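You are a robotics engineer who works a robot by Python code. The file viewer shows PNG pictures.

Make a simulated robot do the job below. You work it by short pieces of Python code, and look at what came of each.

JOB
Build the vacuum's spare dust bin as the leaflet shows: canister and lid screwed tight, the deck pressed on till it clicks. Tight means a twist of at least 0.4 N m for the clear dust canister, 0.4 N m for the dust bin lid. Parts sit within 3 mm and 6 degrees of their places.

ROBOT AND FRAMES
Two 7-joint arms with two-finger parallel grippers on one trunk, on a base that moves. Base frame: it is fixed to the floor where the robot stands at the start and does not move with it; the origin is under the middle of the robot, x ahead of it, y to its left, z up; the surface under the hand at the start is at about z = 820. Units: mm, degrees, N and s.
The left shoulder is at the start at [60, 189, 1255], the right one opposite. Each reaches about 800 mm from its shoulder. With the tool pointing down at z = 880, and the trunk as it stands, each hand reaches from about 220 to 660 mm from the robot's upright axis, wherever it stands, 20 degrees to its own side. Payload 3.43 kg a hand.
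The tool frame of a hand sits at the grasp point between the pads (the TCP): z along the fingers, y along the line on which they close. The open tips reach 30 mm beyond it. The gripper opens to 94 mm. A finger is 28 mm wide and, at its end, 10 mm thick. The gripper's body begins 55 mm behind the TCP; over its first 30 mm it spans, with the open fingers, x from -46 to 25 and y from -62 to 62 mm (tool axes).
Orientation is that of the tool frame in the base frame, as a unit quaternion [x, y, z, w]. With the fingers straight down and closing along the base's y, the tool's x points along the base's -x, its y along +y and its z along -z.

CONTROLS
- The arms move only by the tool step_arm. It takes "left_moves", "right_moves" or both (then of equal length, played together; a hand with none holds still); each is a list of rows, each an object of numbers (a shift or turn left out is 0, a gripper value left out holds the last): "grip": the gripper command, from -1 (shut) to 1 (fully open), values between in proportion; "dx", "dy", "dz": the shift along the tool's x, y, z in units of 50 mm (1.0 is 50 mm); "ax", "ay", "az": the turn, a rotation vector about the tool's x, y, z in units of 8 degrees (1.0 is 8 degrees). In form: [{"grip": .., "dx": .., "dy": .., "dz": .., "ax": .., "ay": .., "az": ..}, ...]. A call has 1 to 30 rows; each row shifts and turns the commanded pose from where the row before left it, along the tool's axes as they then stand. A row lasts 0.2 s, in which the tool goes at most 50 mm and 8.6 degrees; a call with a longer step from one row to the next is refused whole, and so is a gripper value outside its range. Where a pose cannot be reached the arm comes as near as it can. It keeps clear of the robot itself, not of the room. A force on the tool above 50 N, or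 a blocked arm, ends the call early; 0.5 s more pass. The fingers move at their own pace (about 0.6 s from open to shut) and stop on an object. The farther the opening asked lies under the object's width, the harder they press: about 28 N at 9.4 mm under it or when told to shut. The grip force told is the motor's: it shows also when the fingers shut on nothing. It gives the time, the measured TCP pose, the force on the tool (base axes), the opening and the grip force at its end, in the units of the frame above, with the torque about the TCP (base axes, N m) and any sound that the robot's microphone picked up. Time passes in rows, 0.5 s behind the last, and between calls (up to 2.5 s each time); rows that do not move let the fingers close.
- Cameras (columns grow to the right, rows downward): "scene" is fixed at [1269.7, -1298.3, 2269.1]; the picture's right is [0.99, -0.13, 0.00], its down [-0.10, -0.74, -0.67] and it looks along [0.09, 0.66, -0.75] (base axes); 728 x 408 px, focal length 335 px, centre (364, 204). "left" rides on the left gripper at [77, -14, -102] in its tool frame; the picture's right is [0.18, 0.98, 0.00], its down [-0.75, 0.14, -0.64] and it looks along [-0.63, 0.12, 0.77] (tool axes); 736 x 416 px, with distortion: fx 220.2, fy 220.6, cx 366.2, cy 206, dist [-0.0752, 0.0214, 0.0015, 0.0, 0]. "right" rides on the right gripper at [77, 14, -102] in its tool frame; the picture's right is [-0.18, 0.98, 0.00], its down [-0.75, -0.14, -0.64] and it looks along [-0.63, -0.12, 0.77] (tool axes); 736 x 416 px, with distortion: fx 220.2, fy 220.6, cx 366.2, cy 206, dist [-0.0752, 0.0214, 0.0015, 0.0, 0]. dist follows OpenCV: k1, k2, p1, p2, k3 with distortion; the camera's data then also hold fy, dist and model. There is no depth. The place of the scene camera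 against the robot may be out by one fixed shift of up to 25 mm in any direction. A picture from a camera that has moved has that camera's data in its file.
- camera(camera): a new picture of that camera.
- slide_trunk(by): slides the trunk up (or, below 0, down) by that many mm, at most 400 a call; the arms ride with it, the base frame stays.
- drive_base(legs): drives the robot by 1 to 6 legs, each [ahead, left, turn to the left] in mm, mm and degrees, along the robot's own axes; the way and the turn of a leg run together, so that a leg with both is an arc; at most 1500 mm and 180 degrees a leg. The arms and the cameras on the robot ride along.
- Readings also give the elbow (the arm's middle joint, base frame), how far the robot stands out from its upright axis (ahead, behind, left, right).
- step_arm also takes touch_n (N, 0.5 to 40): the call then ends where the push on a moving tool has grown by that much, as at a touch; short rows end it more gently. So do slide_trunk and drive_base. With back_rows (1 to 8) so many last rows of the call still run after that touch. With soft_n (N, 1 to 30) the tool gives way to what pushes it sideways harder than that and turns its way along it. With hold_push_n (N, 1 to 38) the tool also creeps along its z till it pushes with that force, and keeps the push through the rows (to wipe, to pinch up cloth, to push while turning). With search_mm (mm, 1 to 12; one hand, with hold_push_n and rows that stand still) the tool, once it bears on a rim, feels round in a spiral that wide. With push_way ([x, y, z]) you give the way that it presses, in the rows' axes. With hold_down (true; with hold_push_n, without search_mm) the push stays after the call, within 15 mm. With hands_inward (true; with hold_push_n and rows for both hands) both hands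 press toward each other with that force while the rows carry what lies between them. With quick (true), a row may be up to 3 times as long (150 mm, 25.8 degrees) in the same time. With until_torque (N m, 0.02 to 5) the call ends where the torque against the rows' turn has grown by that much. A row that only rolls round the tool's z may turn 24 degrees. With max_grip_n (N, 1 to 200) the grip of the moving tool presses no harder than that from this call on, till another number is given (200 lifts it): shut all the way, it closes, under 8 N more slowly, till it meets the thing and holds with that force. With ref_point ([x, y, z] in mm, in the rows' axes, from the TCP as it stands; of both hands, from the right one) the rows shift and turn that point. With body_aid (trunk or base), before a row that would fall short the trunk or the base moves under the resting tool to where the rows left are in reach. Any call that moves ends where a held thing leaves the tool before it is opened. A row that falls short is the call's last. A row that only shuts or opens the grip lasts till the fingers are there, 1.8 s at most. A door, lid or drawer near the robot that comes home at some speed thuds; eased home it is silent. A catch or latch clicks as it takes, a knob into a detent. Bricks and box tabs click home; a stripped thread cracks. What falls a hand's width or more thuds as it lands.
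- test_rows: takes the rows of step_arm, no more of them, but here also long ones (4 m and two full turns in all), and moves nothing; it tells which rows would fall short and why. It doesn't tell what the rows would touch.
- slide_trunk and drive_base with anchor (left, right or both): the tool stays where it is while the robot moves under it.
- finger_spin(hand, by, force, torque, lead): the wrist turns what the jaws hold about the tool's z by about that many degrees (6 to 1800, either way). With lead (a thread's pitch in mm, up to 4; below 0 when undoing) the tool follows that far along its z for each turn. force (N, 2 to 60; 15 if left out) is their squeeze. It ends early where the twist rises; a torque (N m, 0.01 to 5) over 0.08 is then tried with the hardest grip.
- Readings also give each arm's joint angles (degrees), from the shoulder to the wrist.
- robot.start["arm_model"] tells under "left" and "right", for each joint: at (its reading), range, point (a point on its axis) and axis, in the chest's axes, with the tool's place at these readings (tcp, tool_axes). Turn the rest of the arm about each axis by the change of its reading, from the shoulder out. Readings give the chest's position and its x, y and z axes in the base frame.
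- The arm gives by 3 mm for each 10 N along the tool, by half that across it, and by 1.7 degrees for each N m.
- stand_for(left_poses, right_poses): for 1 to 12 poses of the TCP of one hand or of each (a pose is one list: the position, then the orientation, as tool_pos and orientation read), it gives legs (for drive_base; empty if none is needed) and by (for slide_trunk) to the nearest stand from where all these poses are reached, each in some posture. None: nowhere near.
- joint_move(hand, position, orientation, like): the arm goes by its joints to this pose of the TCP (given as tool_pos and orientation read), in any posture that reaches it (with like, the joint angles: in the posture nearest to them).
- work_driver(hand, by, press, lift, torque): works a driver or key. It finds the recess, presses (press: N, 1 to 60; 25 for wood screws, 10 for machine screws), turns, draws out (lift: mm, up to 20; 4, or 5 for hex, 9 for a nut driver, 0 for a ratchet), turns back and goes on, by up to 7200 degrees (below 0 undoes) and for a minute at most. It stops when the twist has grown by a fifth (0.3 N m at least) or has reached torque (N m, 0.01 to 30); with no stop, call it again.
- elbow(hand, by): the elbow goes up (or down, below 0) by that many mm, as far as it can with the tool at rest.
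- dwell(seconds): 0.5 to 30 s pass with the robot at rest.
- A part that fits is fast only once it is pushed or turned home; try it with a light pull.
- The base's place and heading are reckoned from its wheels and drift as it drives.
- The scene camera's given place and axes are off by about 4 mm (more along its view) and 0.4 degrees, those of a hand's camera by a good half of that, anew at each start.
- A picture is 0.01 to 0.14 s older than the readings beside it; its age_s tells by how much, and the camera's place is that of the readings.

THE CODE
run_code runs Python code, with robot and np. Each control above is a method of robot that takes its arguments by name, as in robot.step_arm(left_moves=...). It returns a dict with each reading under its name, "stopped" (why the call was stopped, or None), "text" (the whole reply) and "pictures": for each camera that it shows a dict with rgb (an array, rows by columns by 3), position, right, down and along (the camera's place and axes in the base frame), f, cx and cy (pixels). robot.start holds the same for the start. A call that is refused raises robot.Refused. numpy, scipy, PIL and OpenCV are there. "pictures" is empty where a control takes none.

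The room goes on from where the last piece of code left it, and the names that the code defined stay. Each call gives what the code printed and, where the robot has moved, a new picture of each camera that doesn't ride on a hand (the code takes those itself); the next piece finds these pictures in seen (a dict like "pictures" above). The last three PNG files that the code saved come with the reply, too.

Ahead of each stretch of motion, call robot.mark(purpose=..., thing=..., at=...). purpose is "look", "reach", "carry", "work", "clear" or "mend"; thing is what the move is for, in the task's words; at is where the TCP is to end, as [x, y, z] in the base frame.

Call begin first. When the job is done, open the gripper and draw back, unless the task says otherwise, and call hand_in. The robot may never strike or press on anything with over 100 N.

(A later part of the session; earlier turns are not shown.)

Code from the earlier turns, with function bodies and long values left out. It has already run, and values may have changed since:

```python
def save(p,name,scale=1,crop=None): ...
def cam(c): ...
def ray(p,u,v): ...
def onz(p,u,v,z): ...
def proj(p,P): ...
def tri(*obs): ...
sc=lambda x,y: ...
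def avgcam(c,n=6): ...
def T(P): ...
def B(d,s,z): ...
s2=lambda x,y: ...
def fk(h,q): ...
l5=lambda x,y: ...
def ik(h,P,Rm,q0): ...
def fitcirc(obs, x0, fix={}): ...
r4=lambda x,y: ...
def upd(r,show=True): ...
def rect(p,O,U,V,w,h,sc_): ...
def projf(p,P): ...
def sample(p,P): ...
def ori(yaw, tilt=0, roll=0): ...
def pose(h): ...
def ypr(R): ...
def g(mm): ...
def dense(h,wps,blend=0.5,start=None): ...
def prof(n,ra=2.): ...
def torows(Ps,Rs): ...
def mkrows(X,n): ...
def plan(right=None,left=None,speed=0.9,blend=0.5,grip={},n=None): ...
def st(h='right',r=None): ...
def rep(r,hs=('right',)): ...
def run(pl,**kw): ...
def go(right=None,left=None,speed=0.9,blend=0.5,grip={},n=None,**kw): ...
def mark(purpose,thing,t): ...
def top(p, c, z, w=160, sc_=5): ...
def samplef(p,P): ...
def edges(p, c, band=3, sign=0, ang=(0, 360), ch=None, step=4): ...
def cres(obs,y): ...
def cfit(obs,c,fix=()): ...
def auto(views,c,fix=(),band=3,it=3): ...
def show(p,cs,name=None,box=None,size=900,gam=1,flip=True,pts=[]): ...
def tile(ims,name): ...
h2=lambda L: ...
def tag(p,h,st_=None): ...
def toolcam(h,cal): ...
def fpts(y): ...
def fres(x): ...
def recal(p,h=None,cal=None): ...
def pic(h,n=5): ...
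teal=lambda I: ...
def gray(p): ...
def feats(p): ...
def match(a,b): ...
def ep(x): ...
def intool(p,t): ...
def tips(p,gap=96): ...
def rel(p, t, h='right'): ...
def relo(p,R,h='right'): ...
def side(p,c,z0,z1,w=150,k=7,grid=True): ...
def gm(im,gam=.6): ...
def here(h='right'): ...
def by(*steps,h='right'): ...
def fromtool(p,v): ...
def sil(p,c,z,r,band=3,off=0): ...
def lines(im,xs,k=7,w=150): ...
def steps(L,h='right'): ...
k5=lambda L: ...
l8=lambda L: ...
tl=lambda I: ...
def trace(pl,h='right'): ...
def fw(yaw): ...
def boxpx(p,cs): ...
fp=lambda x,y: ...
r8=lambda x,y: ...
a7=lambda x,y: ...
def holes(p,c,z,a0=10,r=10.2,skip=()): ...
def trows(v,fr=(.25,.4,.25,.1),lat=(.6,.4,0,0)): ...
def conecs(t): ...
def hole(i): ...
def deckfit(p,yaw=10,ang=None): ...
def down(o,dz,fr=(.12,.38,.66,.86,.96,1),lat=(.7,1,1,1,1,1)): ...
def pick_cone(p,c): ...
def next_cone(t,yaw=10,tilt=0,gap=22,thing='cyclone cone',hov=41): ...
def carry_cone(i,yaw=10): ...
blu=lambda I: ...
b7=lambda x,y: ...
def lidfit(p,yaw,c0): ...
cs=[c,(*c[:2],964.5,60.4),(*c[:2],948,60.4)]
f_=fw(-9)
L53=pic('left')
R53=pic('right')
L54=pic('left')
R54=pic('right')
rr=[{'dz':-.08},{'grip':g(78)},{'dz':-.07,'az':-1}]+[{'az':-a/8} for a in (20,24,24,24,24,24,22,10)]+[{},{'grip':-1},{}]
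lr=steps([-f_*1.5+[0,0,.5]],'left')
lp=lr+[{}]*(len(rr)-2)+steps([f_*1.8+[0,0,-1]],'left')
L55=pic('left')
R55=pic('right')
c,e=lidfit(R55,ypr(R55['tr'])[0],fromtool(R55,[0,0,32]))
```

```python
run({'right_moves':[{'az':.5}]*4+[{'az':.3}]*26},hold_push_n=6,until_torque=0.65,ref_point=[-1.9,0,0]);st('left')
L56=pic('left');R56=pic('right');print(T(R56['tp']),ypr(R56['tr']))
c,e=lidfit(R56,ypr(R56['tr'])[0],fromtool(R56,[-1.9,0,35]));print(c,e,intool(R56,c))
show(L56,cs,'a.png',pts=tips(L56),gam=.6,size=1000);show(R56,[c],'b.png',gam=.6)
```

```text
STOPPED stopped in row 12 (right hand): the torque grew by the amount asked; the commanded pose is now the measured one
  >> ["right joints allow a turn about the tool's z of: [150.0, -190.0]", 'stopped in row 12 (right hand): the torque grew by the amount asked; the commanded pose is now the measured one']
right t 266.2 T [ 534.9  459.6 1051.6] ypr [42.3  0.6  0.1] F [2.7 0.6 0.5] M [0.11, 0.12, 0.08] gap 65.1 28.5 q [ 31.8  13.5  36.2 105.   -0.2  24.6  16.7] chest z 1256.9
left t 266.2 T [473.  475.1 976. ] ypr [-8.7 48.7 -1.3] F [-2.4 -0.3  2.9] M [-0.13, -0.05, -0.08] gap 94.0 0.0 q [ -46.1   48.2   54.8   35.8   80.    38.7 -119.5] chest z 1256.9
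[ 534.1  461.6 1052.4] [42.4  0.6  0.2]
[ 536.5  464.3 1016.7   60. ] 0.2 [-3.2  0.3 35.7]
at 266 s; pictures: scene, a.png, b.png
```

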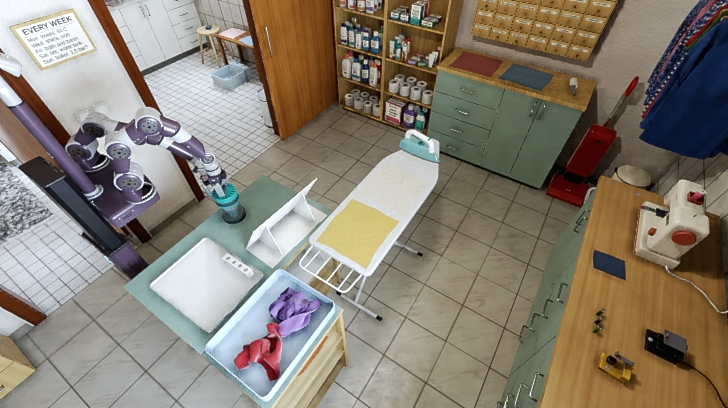

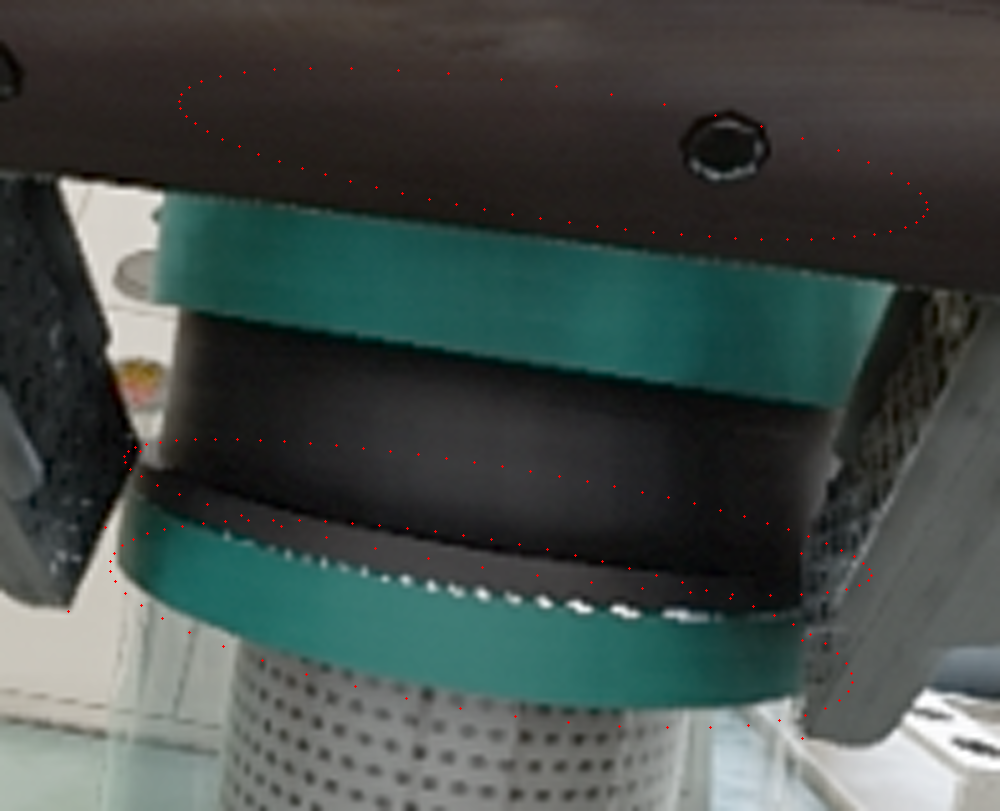

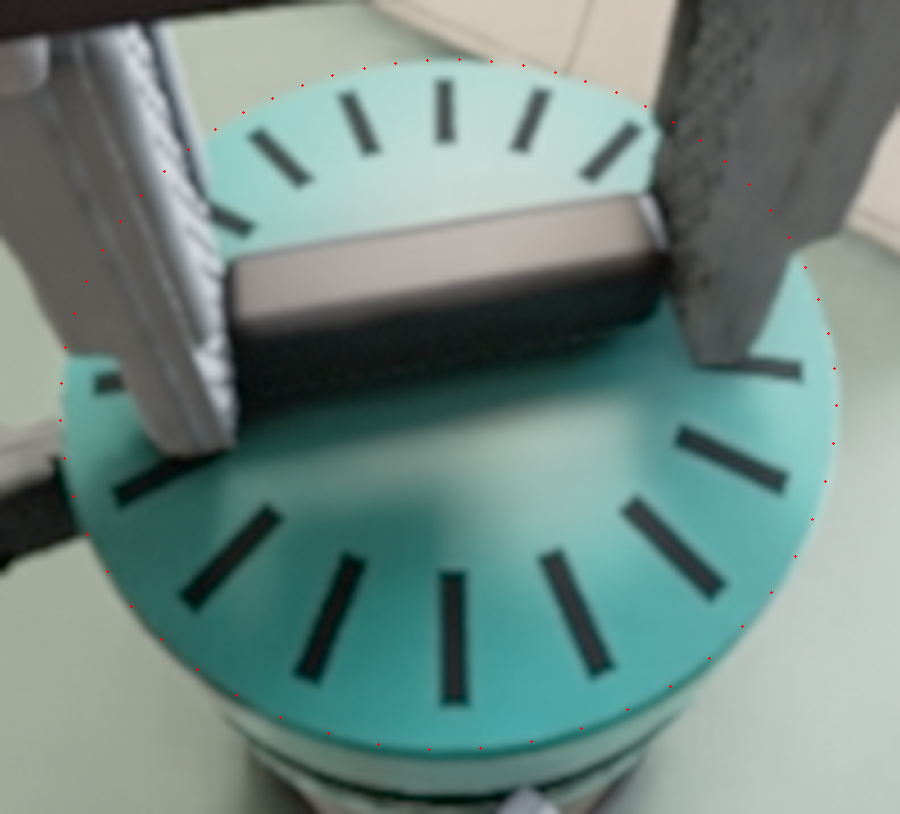

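```python
lp=steps([f_*2.2+[0,0,-2],f_*4.4+[0,0,-4]],'left')+[{}]*5
rr=[{'dz':.05},{'dz':.03},{}]+[{'az':.11}]*4
run({'right_moves':rr,'left_moves':lp})
```

```text
>> ["left joints allow a turn about the tool's z of: [70.0, -310.0]", "right joints allow a turn about the tool's z of: [150.0, -190.0]"]
right t 267.9 T [ 536.   459.2 1052.2] ypr [40.   0.6  0. ] F [ 7.2 -3.9  9.5] M [-0.06, 0.02, 0.71] gap 65.1 27.7 q [ 31.9  14.   36.2 104.6  -0.4  24.5  19. ] chest z 1258.4
left t 267.9 T [472.8 475.  975.5] ypr [-9.  48.8 -1.3] F [-9.9  2.9  9.1] M [-0.28, -0.06, -0.3] gap 94.0 0.1 q [ -46.1   49.4   53.9   35.2   79.4   39.1 -118.9] chest z 1258.4
at 268 s; pictures: scene
```

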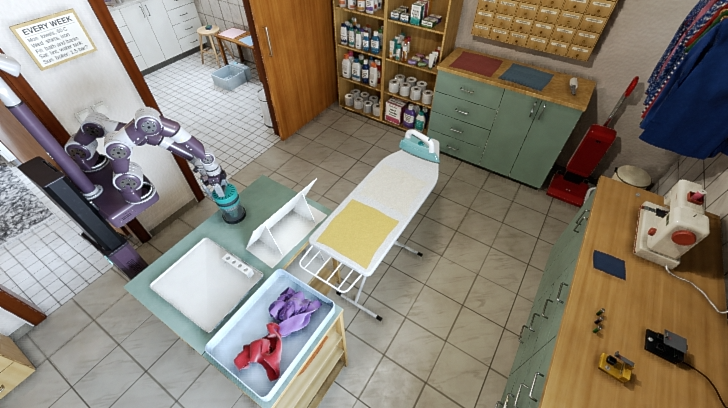

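```python
p=here();q=here('left')
mark('clear','dust bin lid',(560,390,1150))
pl=plan(right=[(p+[0,0,55],None),((560,390,1146),None)],left=[(q-f_*40+[0,0,12],None),((365,492,1025),None)],speed=.7,blend=.4)
pl['left_moves']=steps([-f_*3+[0,0,3],-f_*8+[0,0,6]],'left')+[{}]+pl['left_moves']
pl['right_moves']=[{'az':-.12,'dz':-.03},{'az':-.03,'dz':-.04},{'grip':1}]+pl['right_moves']
tx=robot.test_rows(**pl)['text'];print(tx);assert tx.startswith('every')
run(pl)
L57=pic('left');R57=pic('right');S9=avgcam('scene')
A2=np.array([537,463.])
tile([lines(gm(side(L57,A2,770,1060,160,3.5)[0],.6),(-62,0,62),w=160,k=3.5),show(R57,[(*A2,1017,60),(*A2,820,63)],gam=.6)],'a.png')
save(S9,'s.png',5,(110,160,350,370))
for z,r in ((1000,61.4),(975,56.5),(930,40),(905,40),(865,22.5)): print(sil(L57,A2,z,r,band=3))
```

```text
every row is in reach
  >> ["left joints allow a turn about the tool's z of: [60.0, -320.0]", "right joints allow a turn about the tool's z of: [160.0, -180.0]"]
right t 270.3 T [ 558.3  389.7 1145.3] ypr [40.   0.6  0.1] F [-0.4 -0.3  0.7] M [-0.04, -0.03, 0.03] gap 94.1 0.0 q [ 43.2  -3.6  29.9 115.8   0.1  37.1   7.3] chest z 1258.9
left t 270.3 T [ 363.3  490.  1028. ] ypr [-8.8 48.6 -0.8] F [ 0.8 -0.3  0.8] M [0.01, -0.02, 0.02] gap 94.0 0.0 q [ -33.9   23.8   69.6   49.7   76.9   45.  -128.1] chest z 1258.9
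[1000.     1.    60.7]
[975.    1.6  56.4]
[930.    1.2  38.8]
[905.    0.5  39. ]
[865.    1.2  22.4]
at 270 s; pictures: scene, a.png, s.png
```

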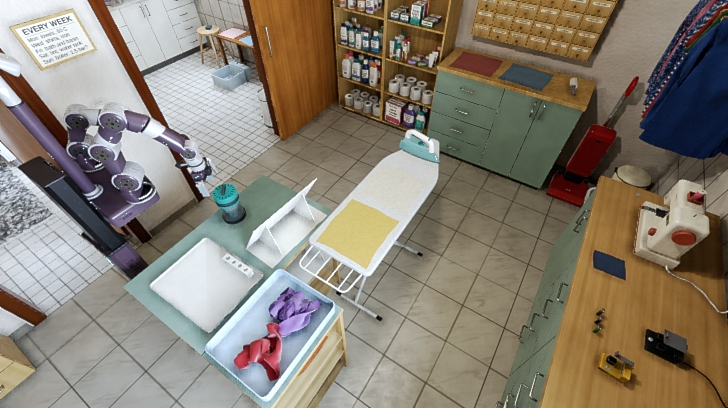

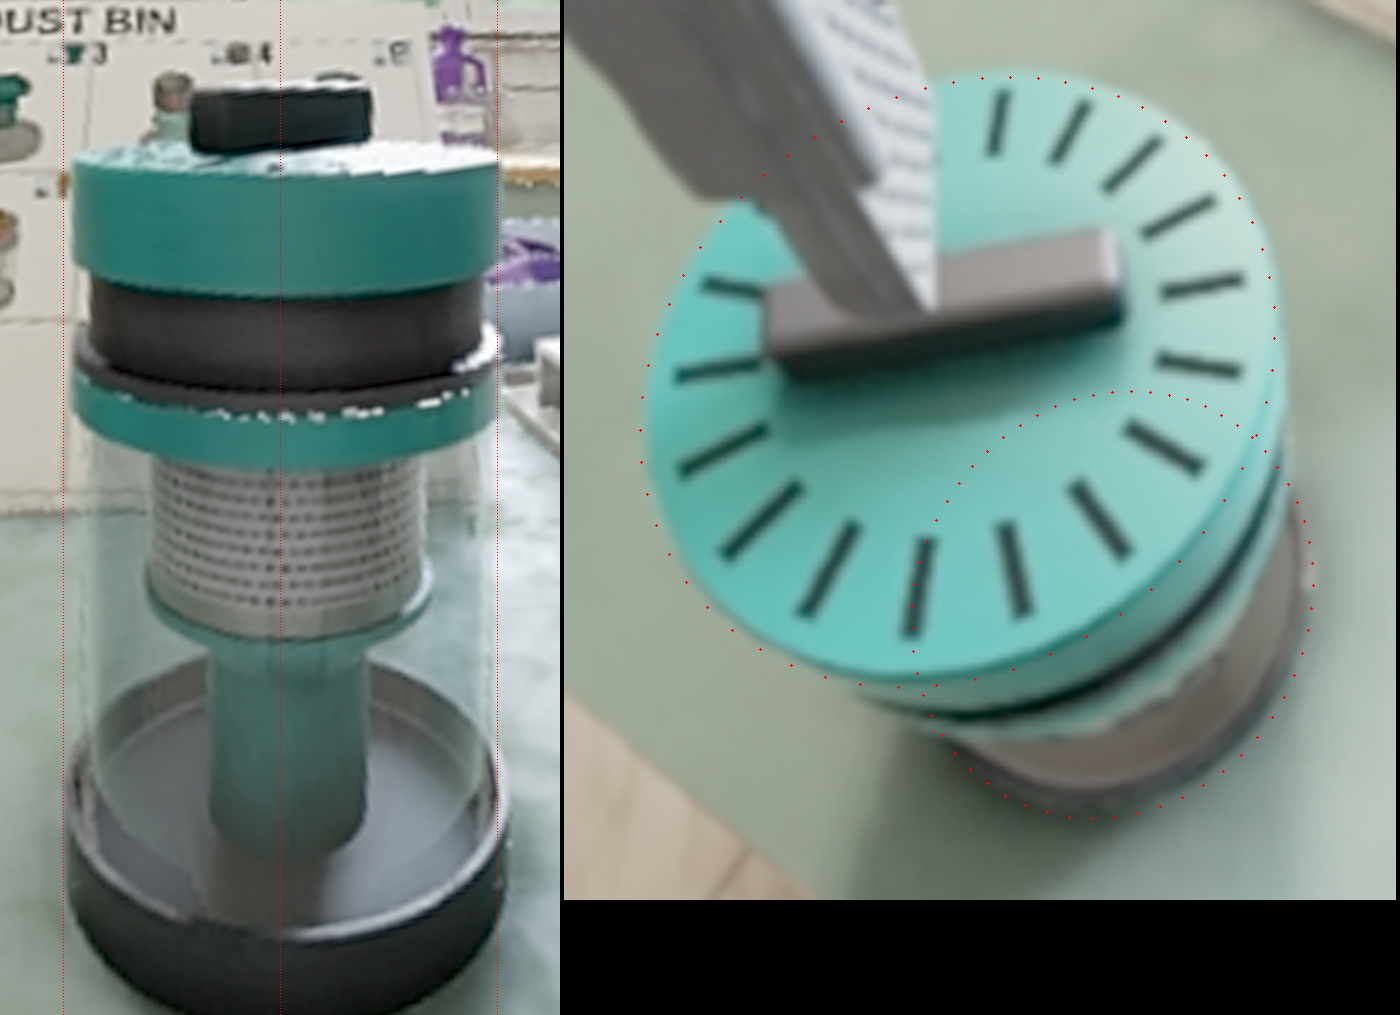

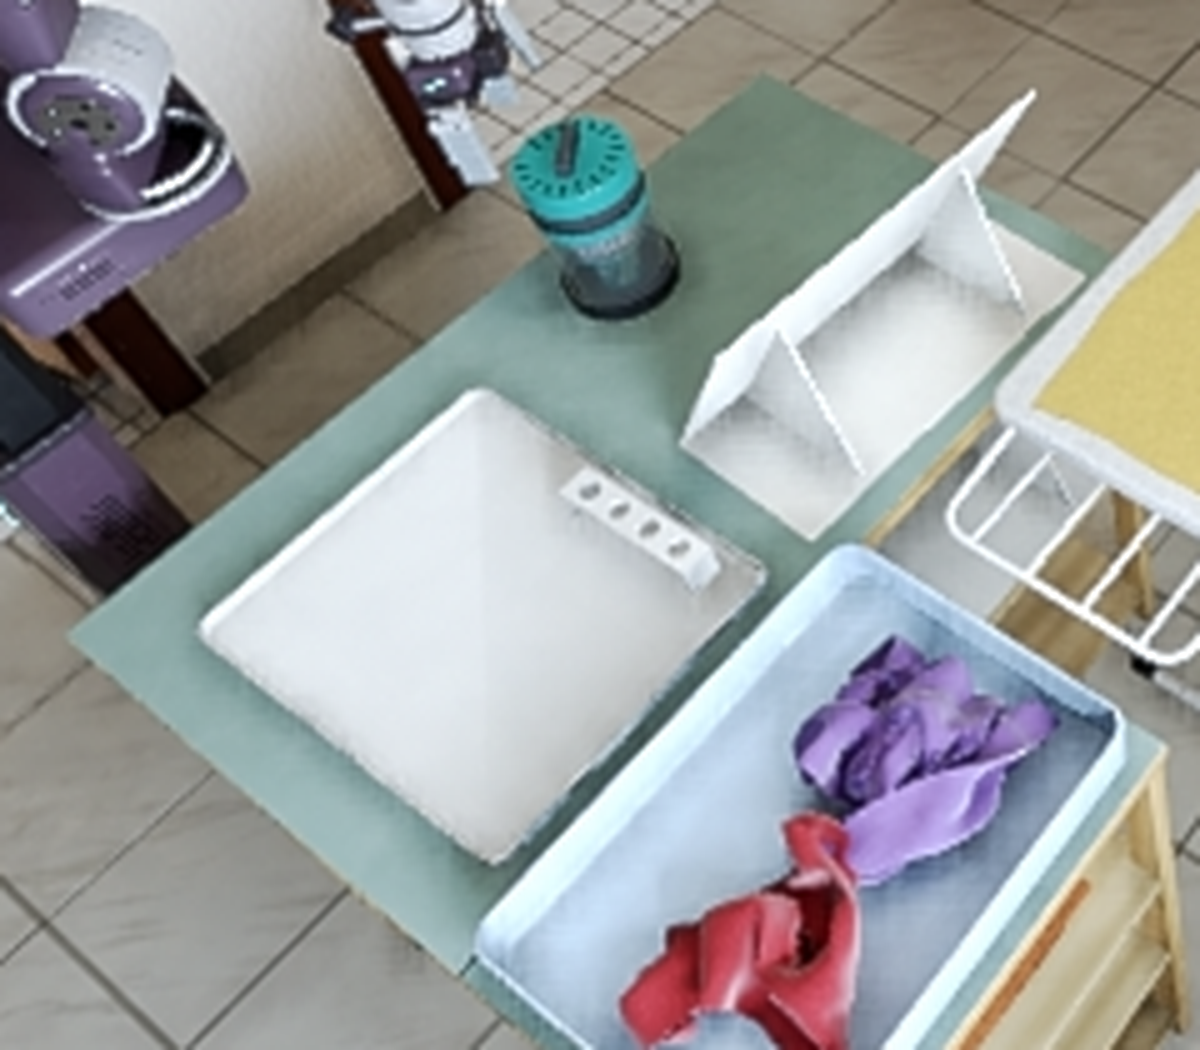

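Request:
hand_in()

```text
Handed in.
```

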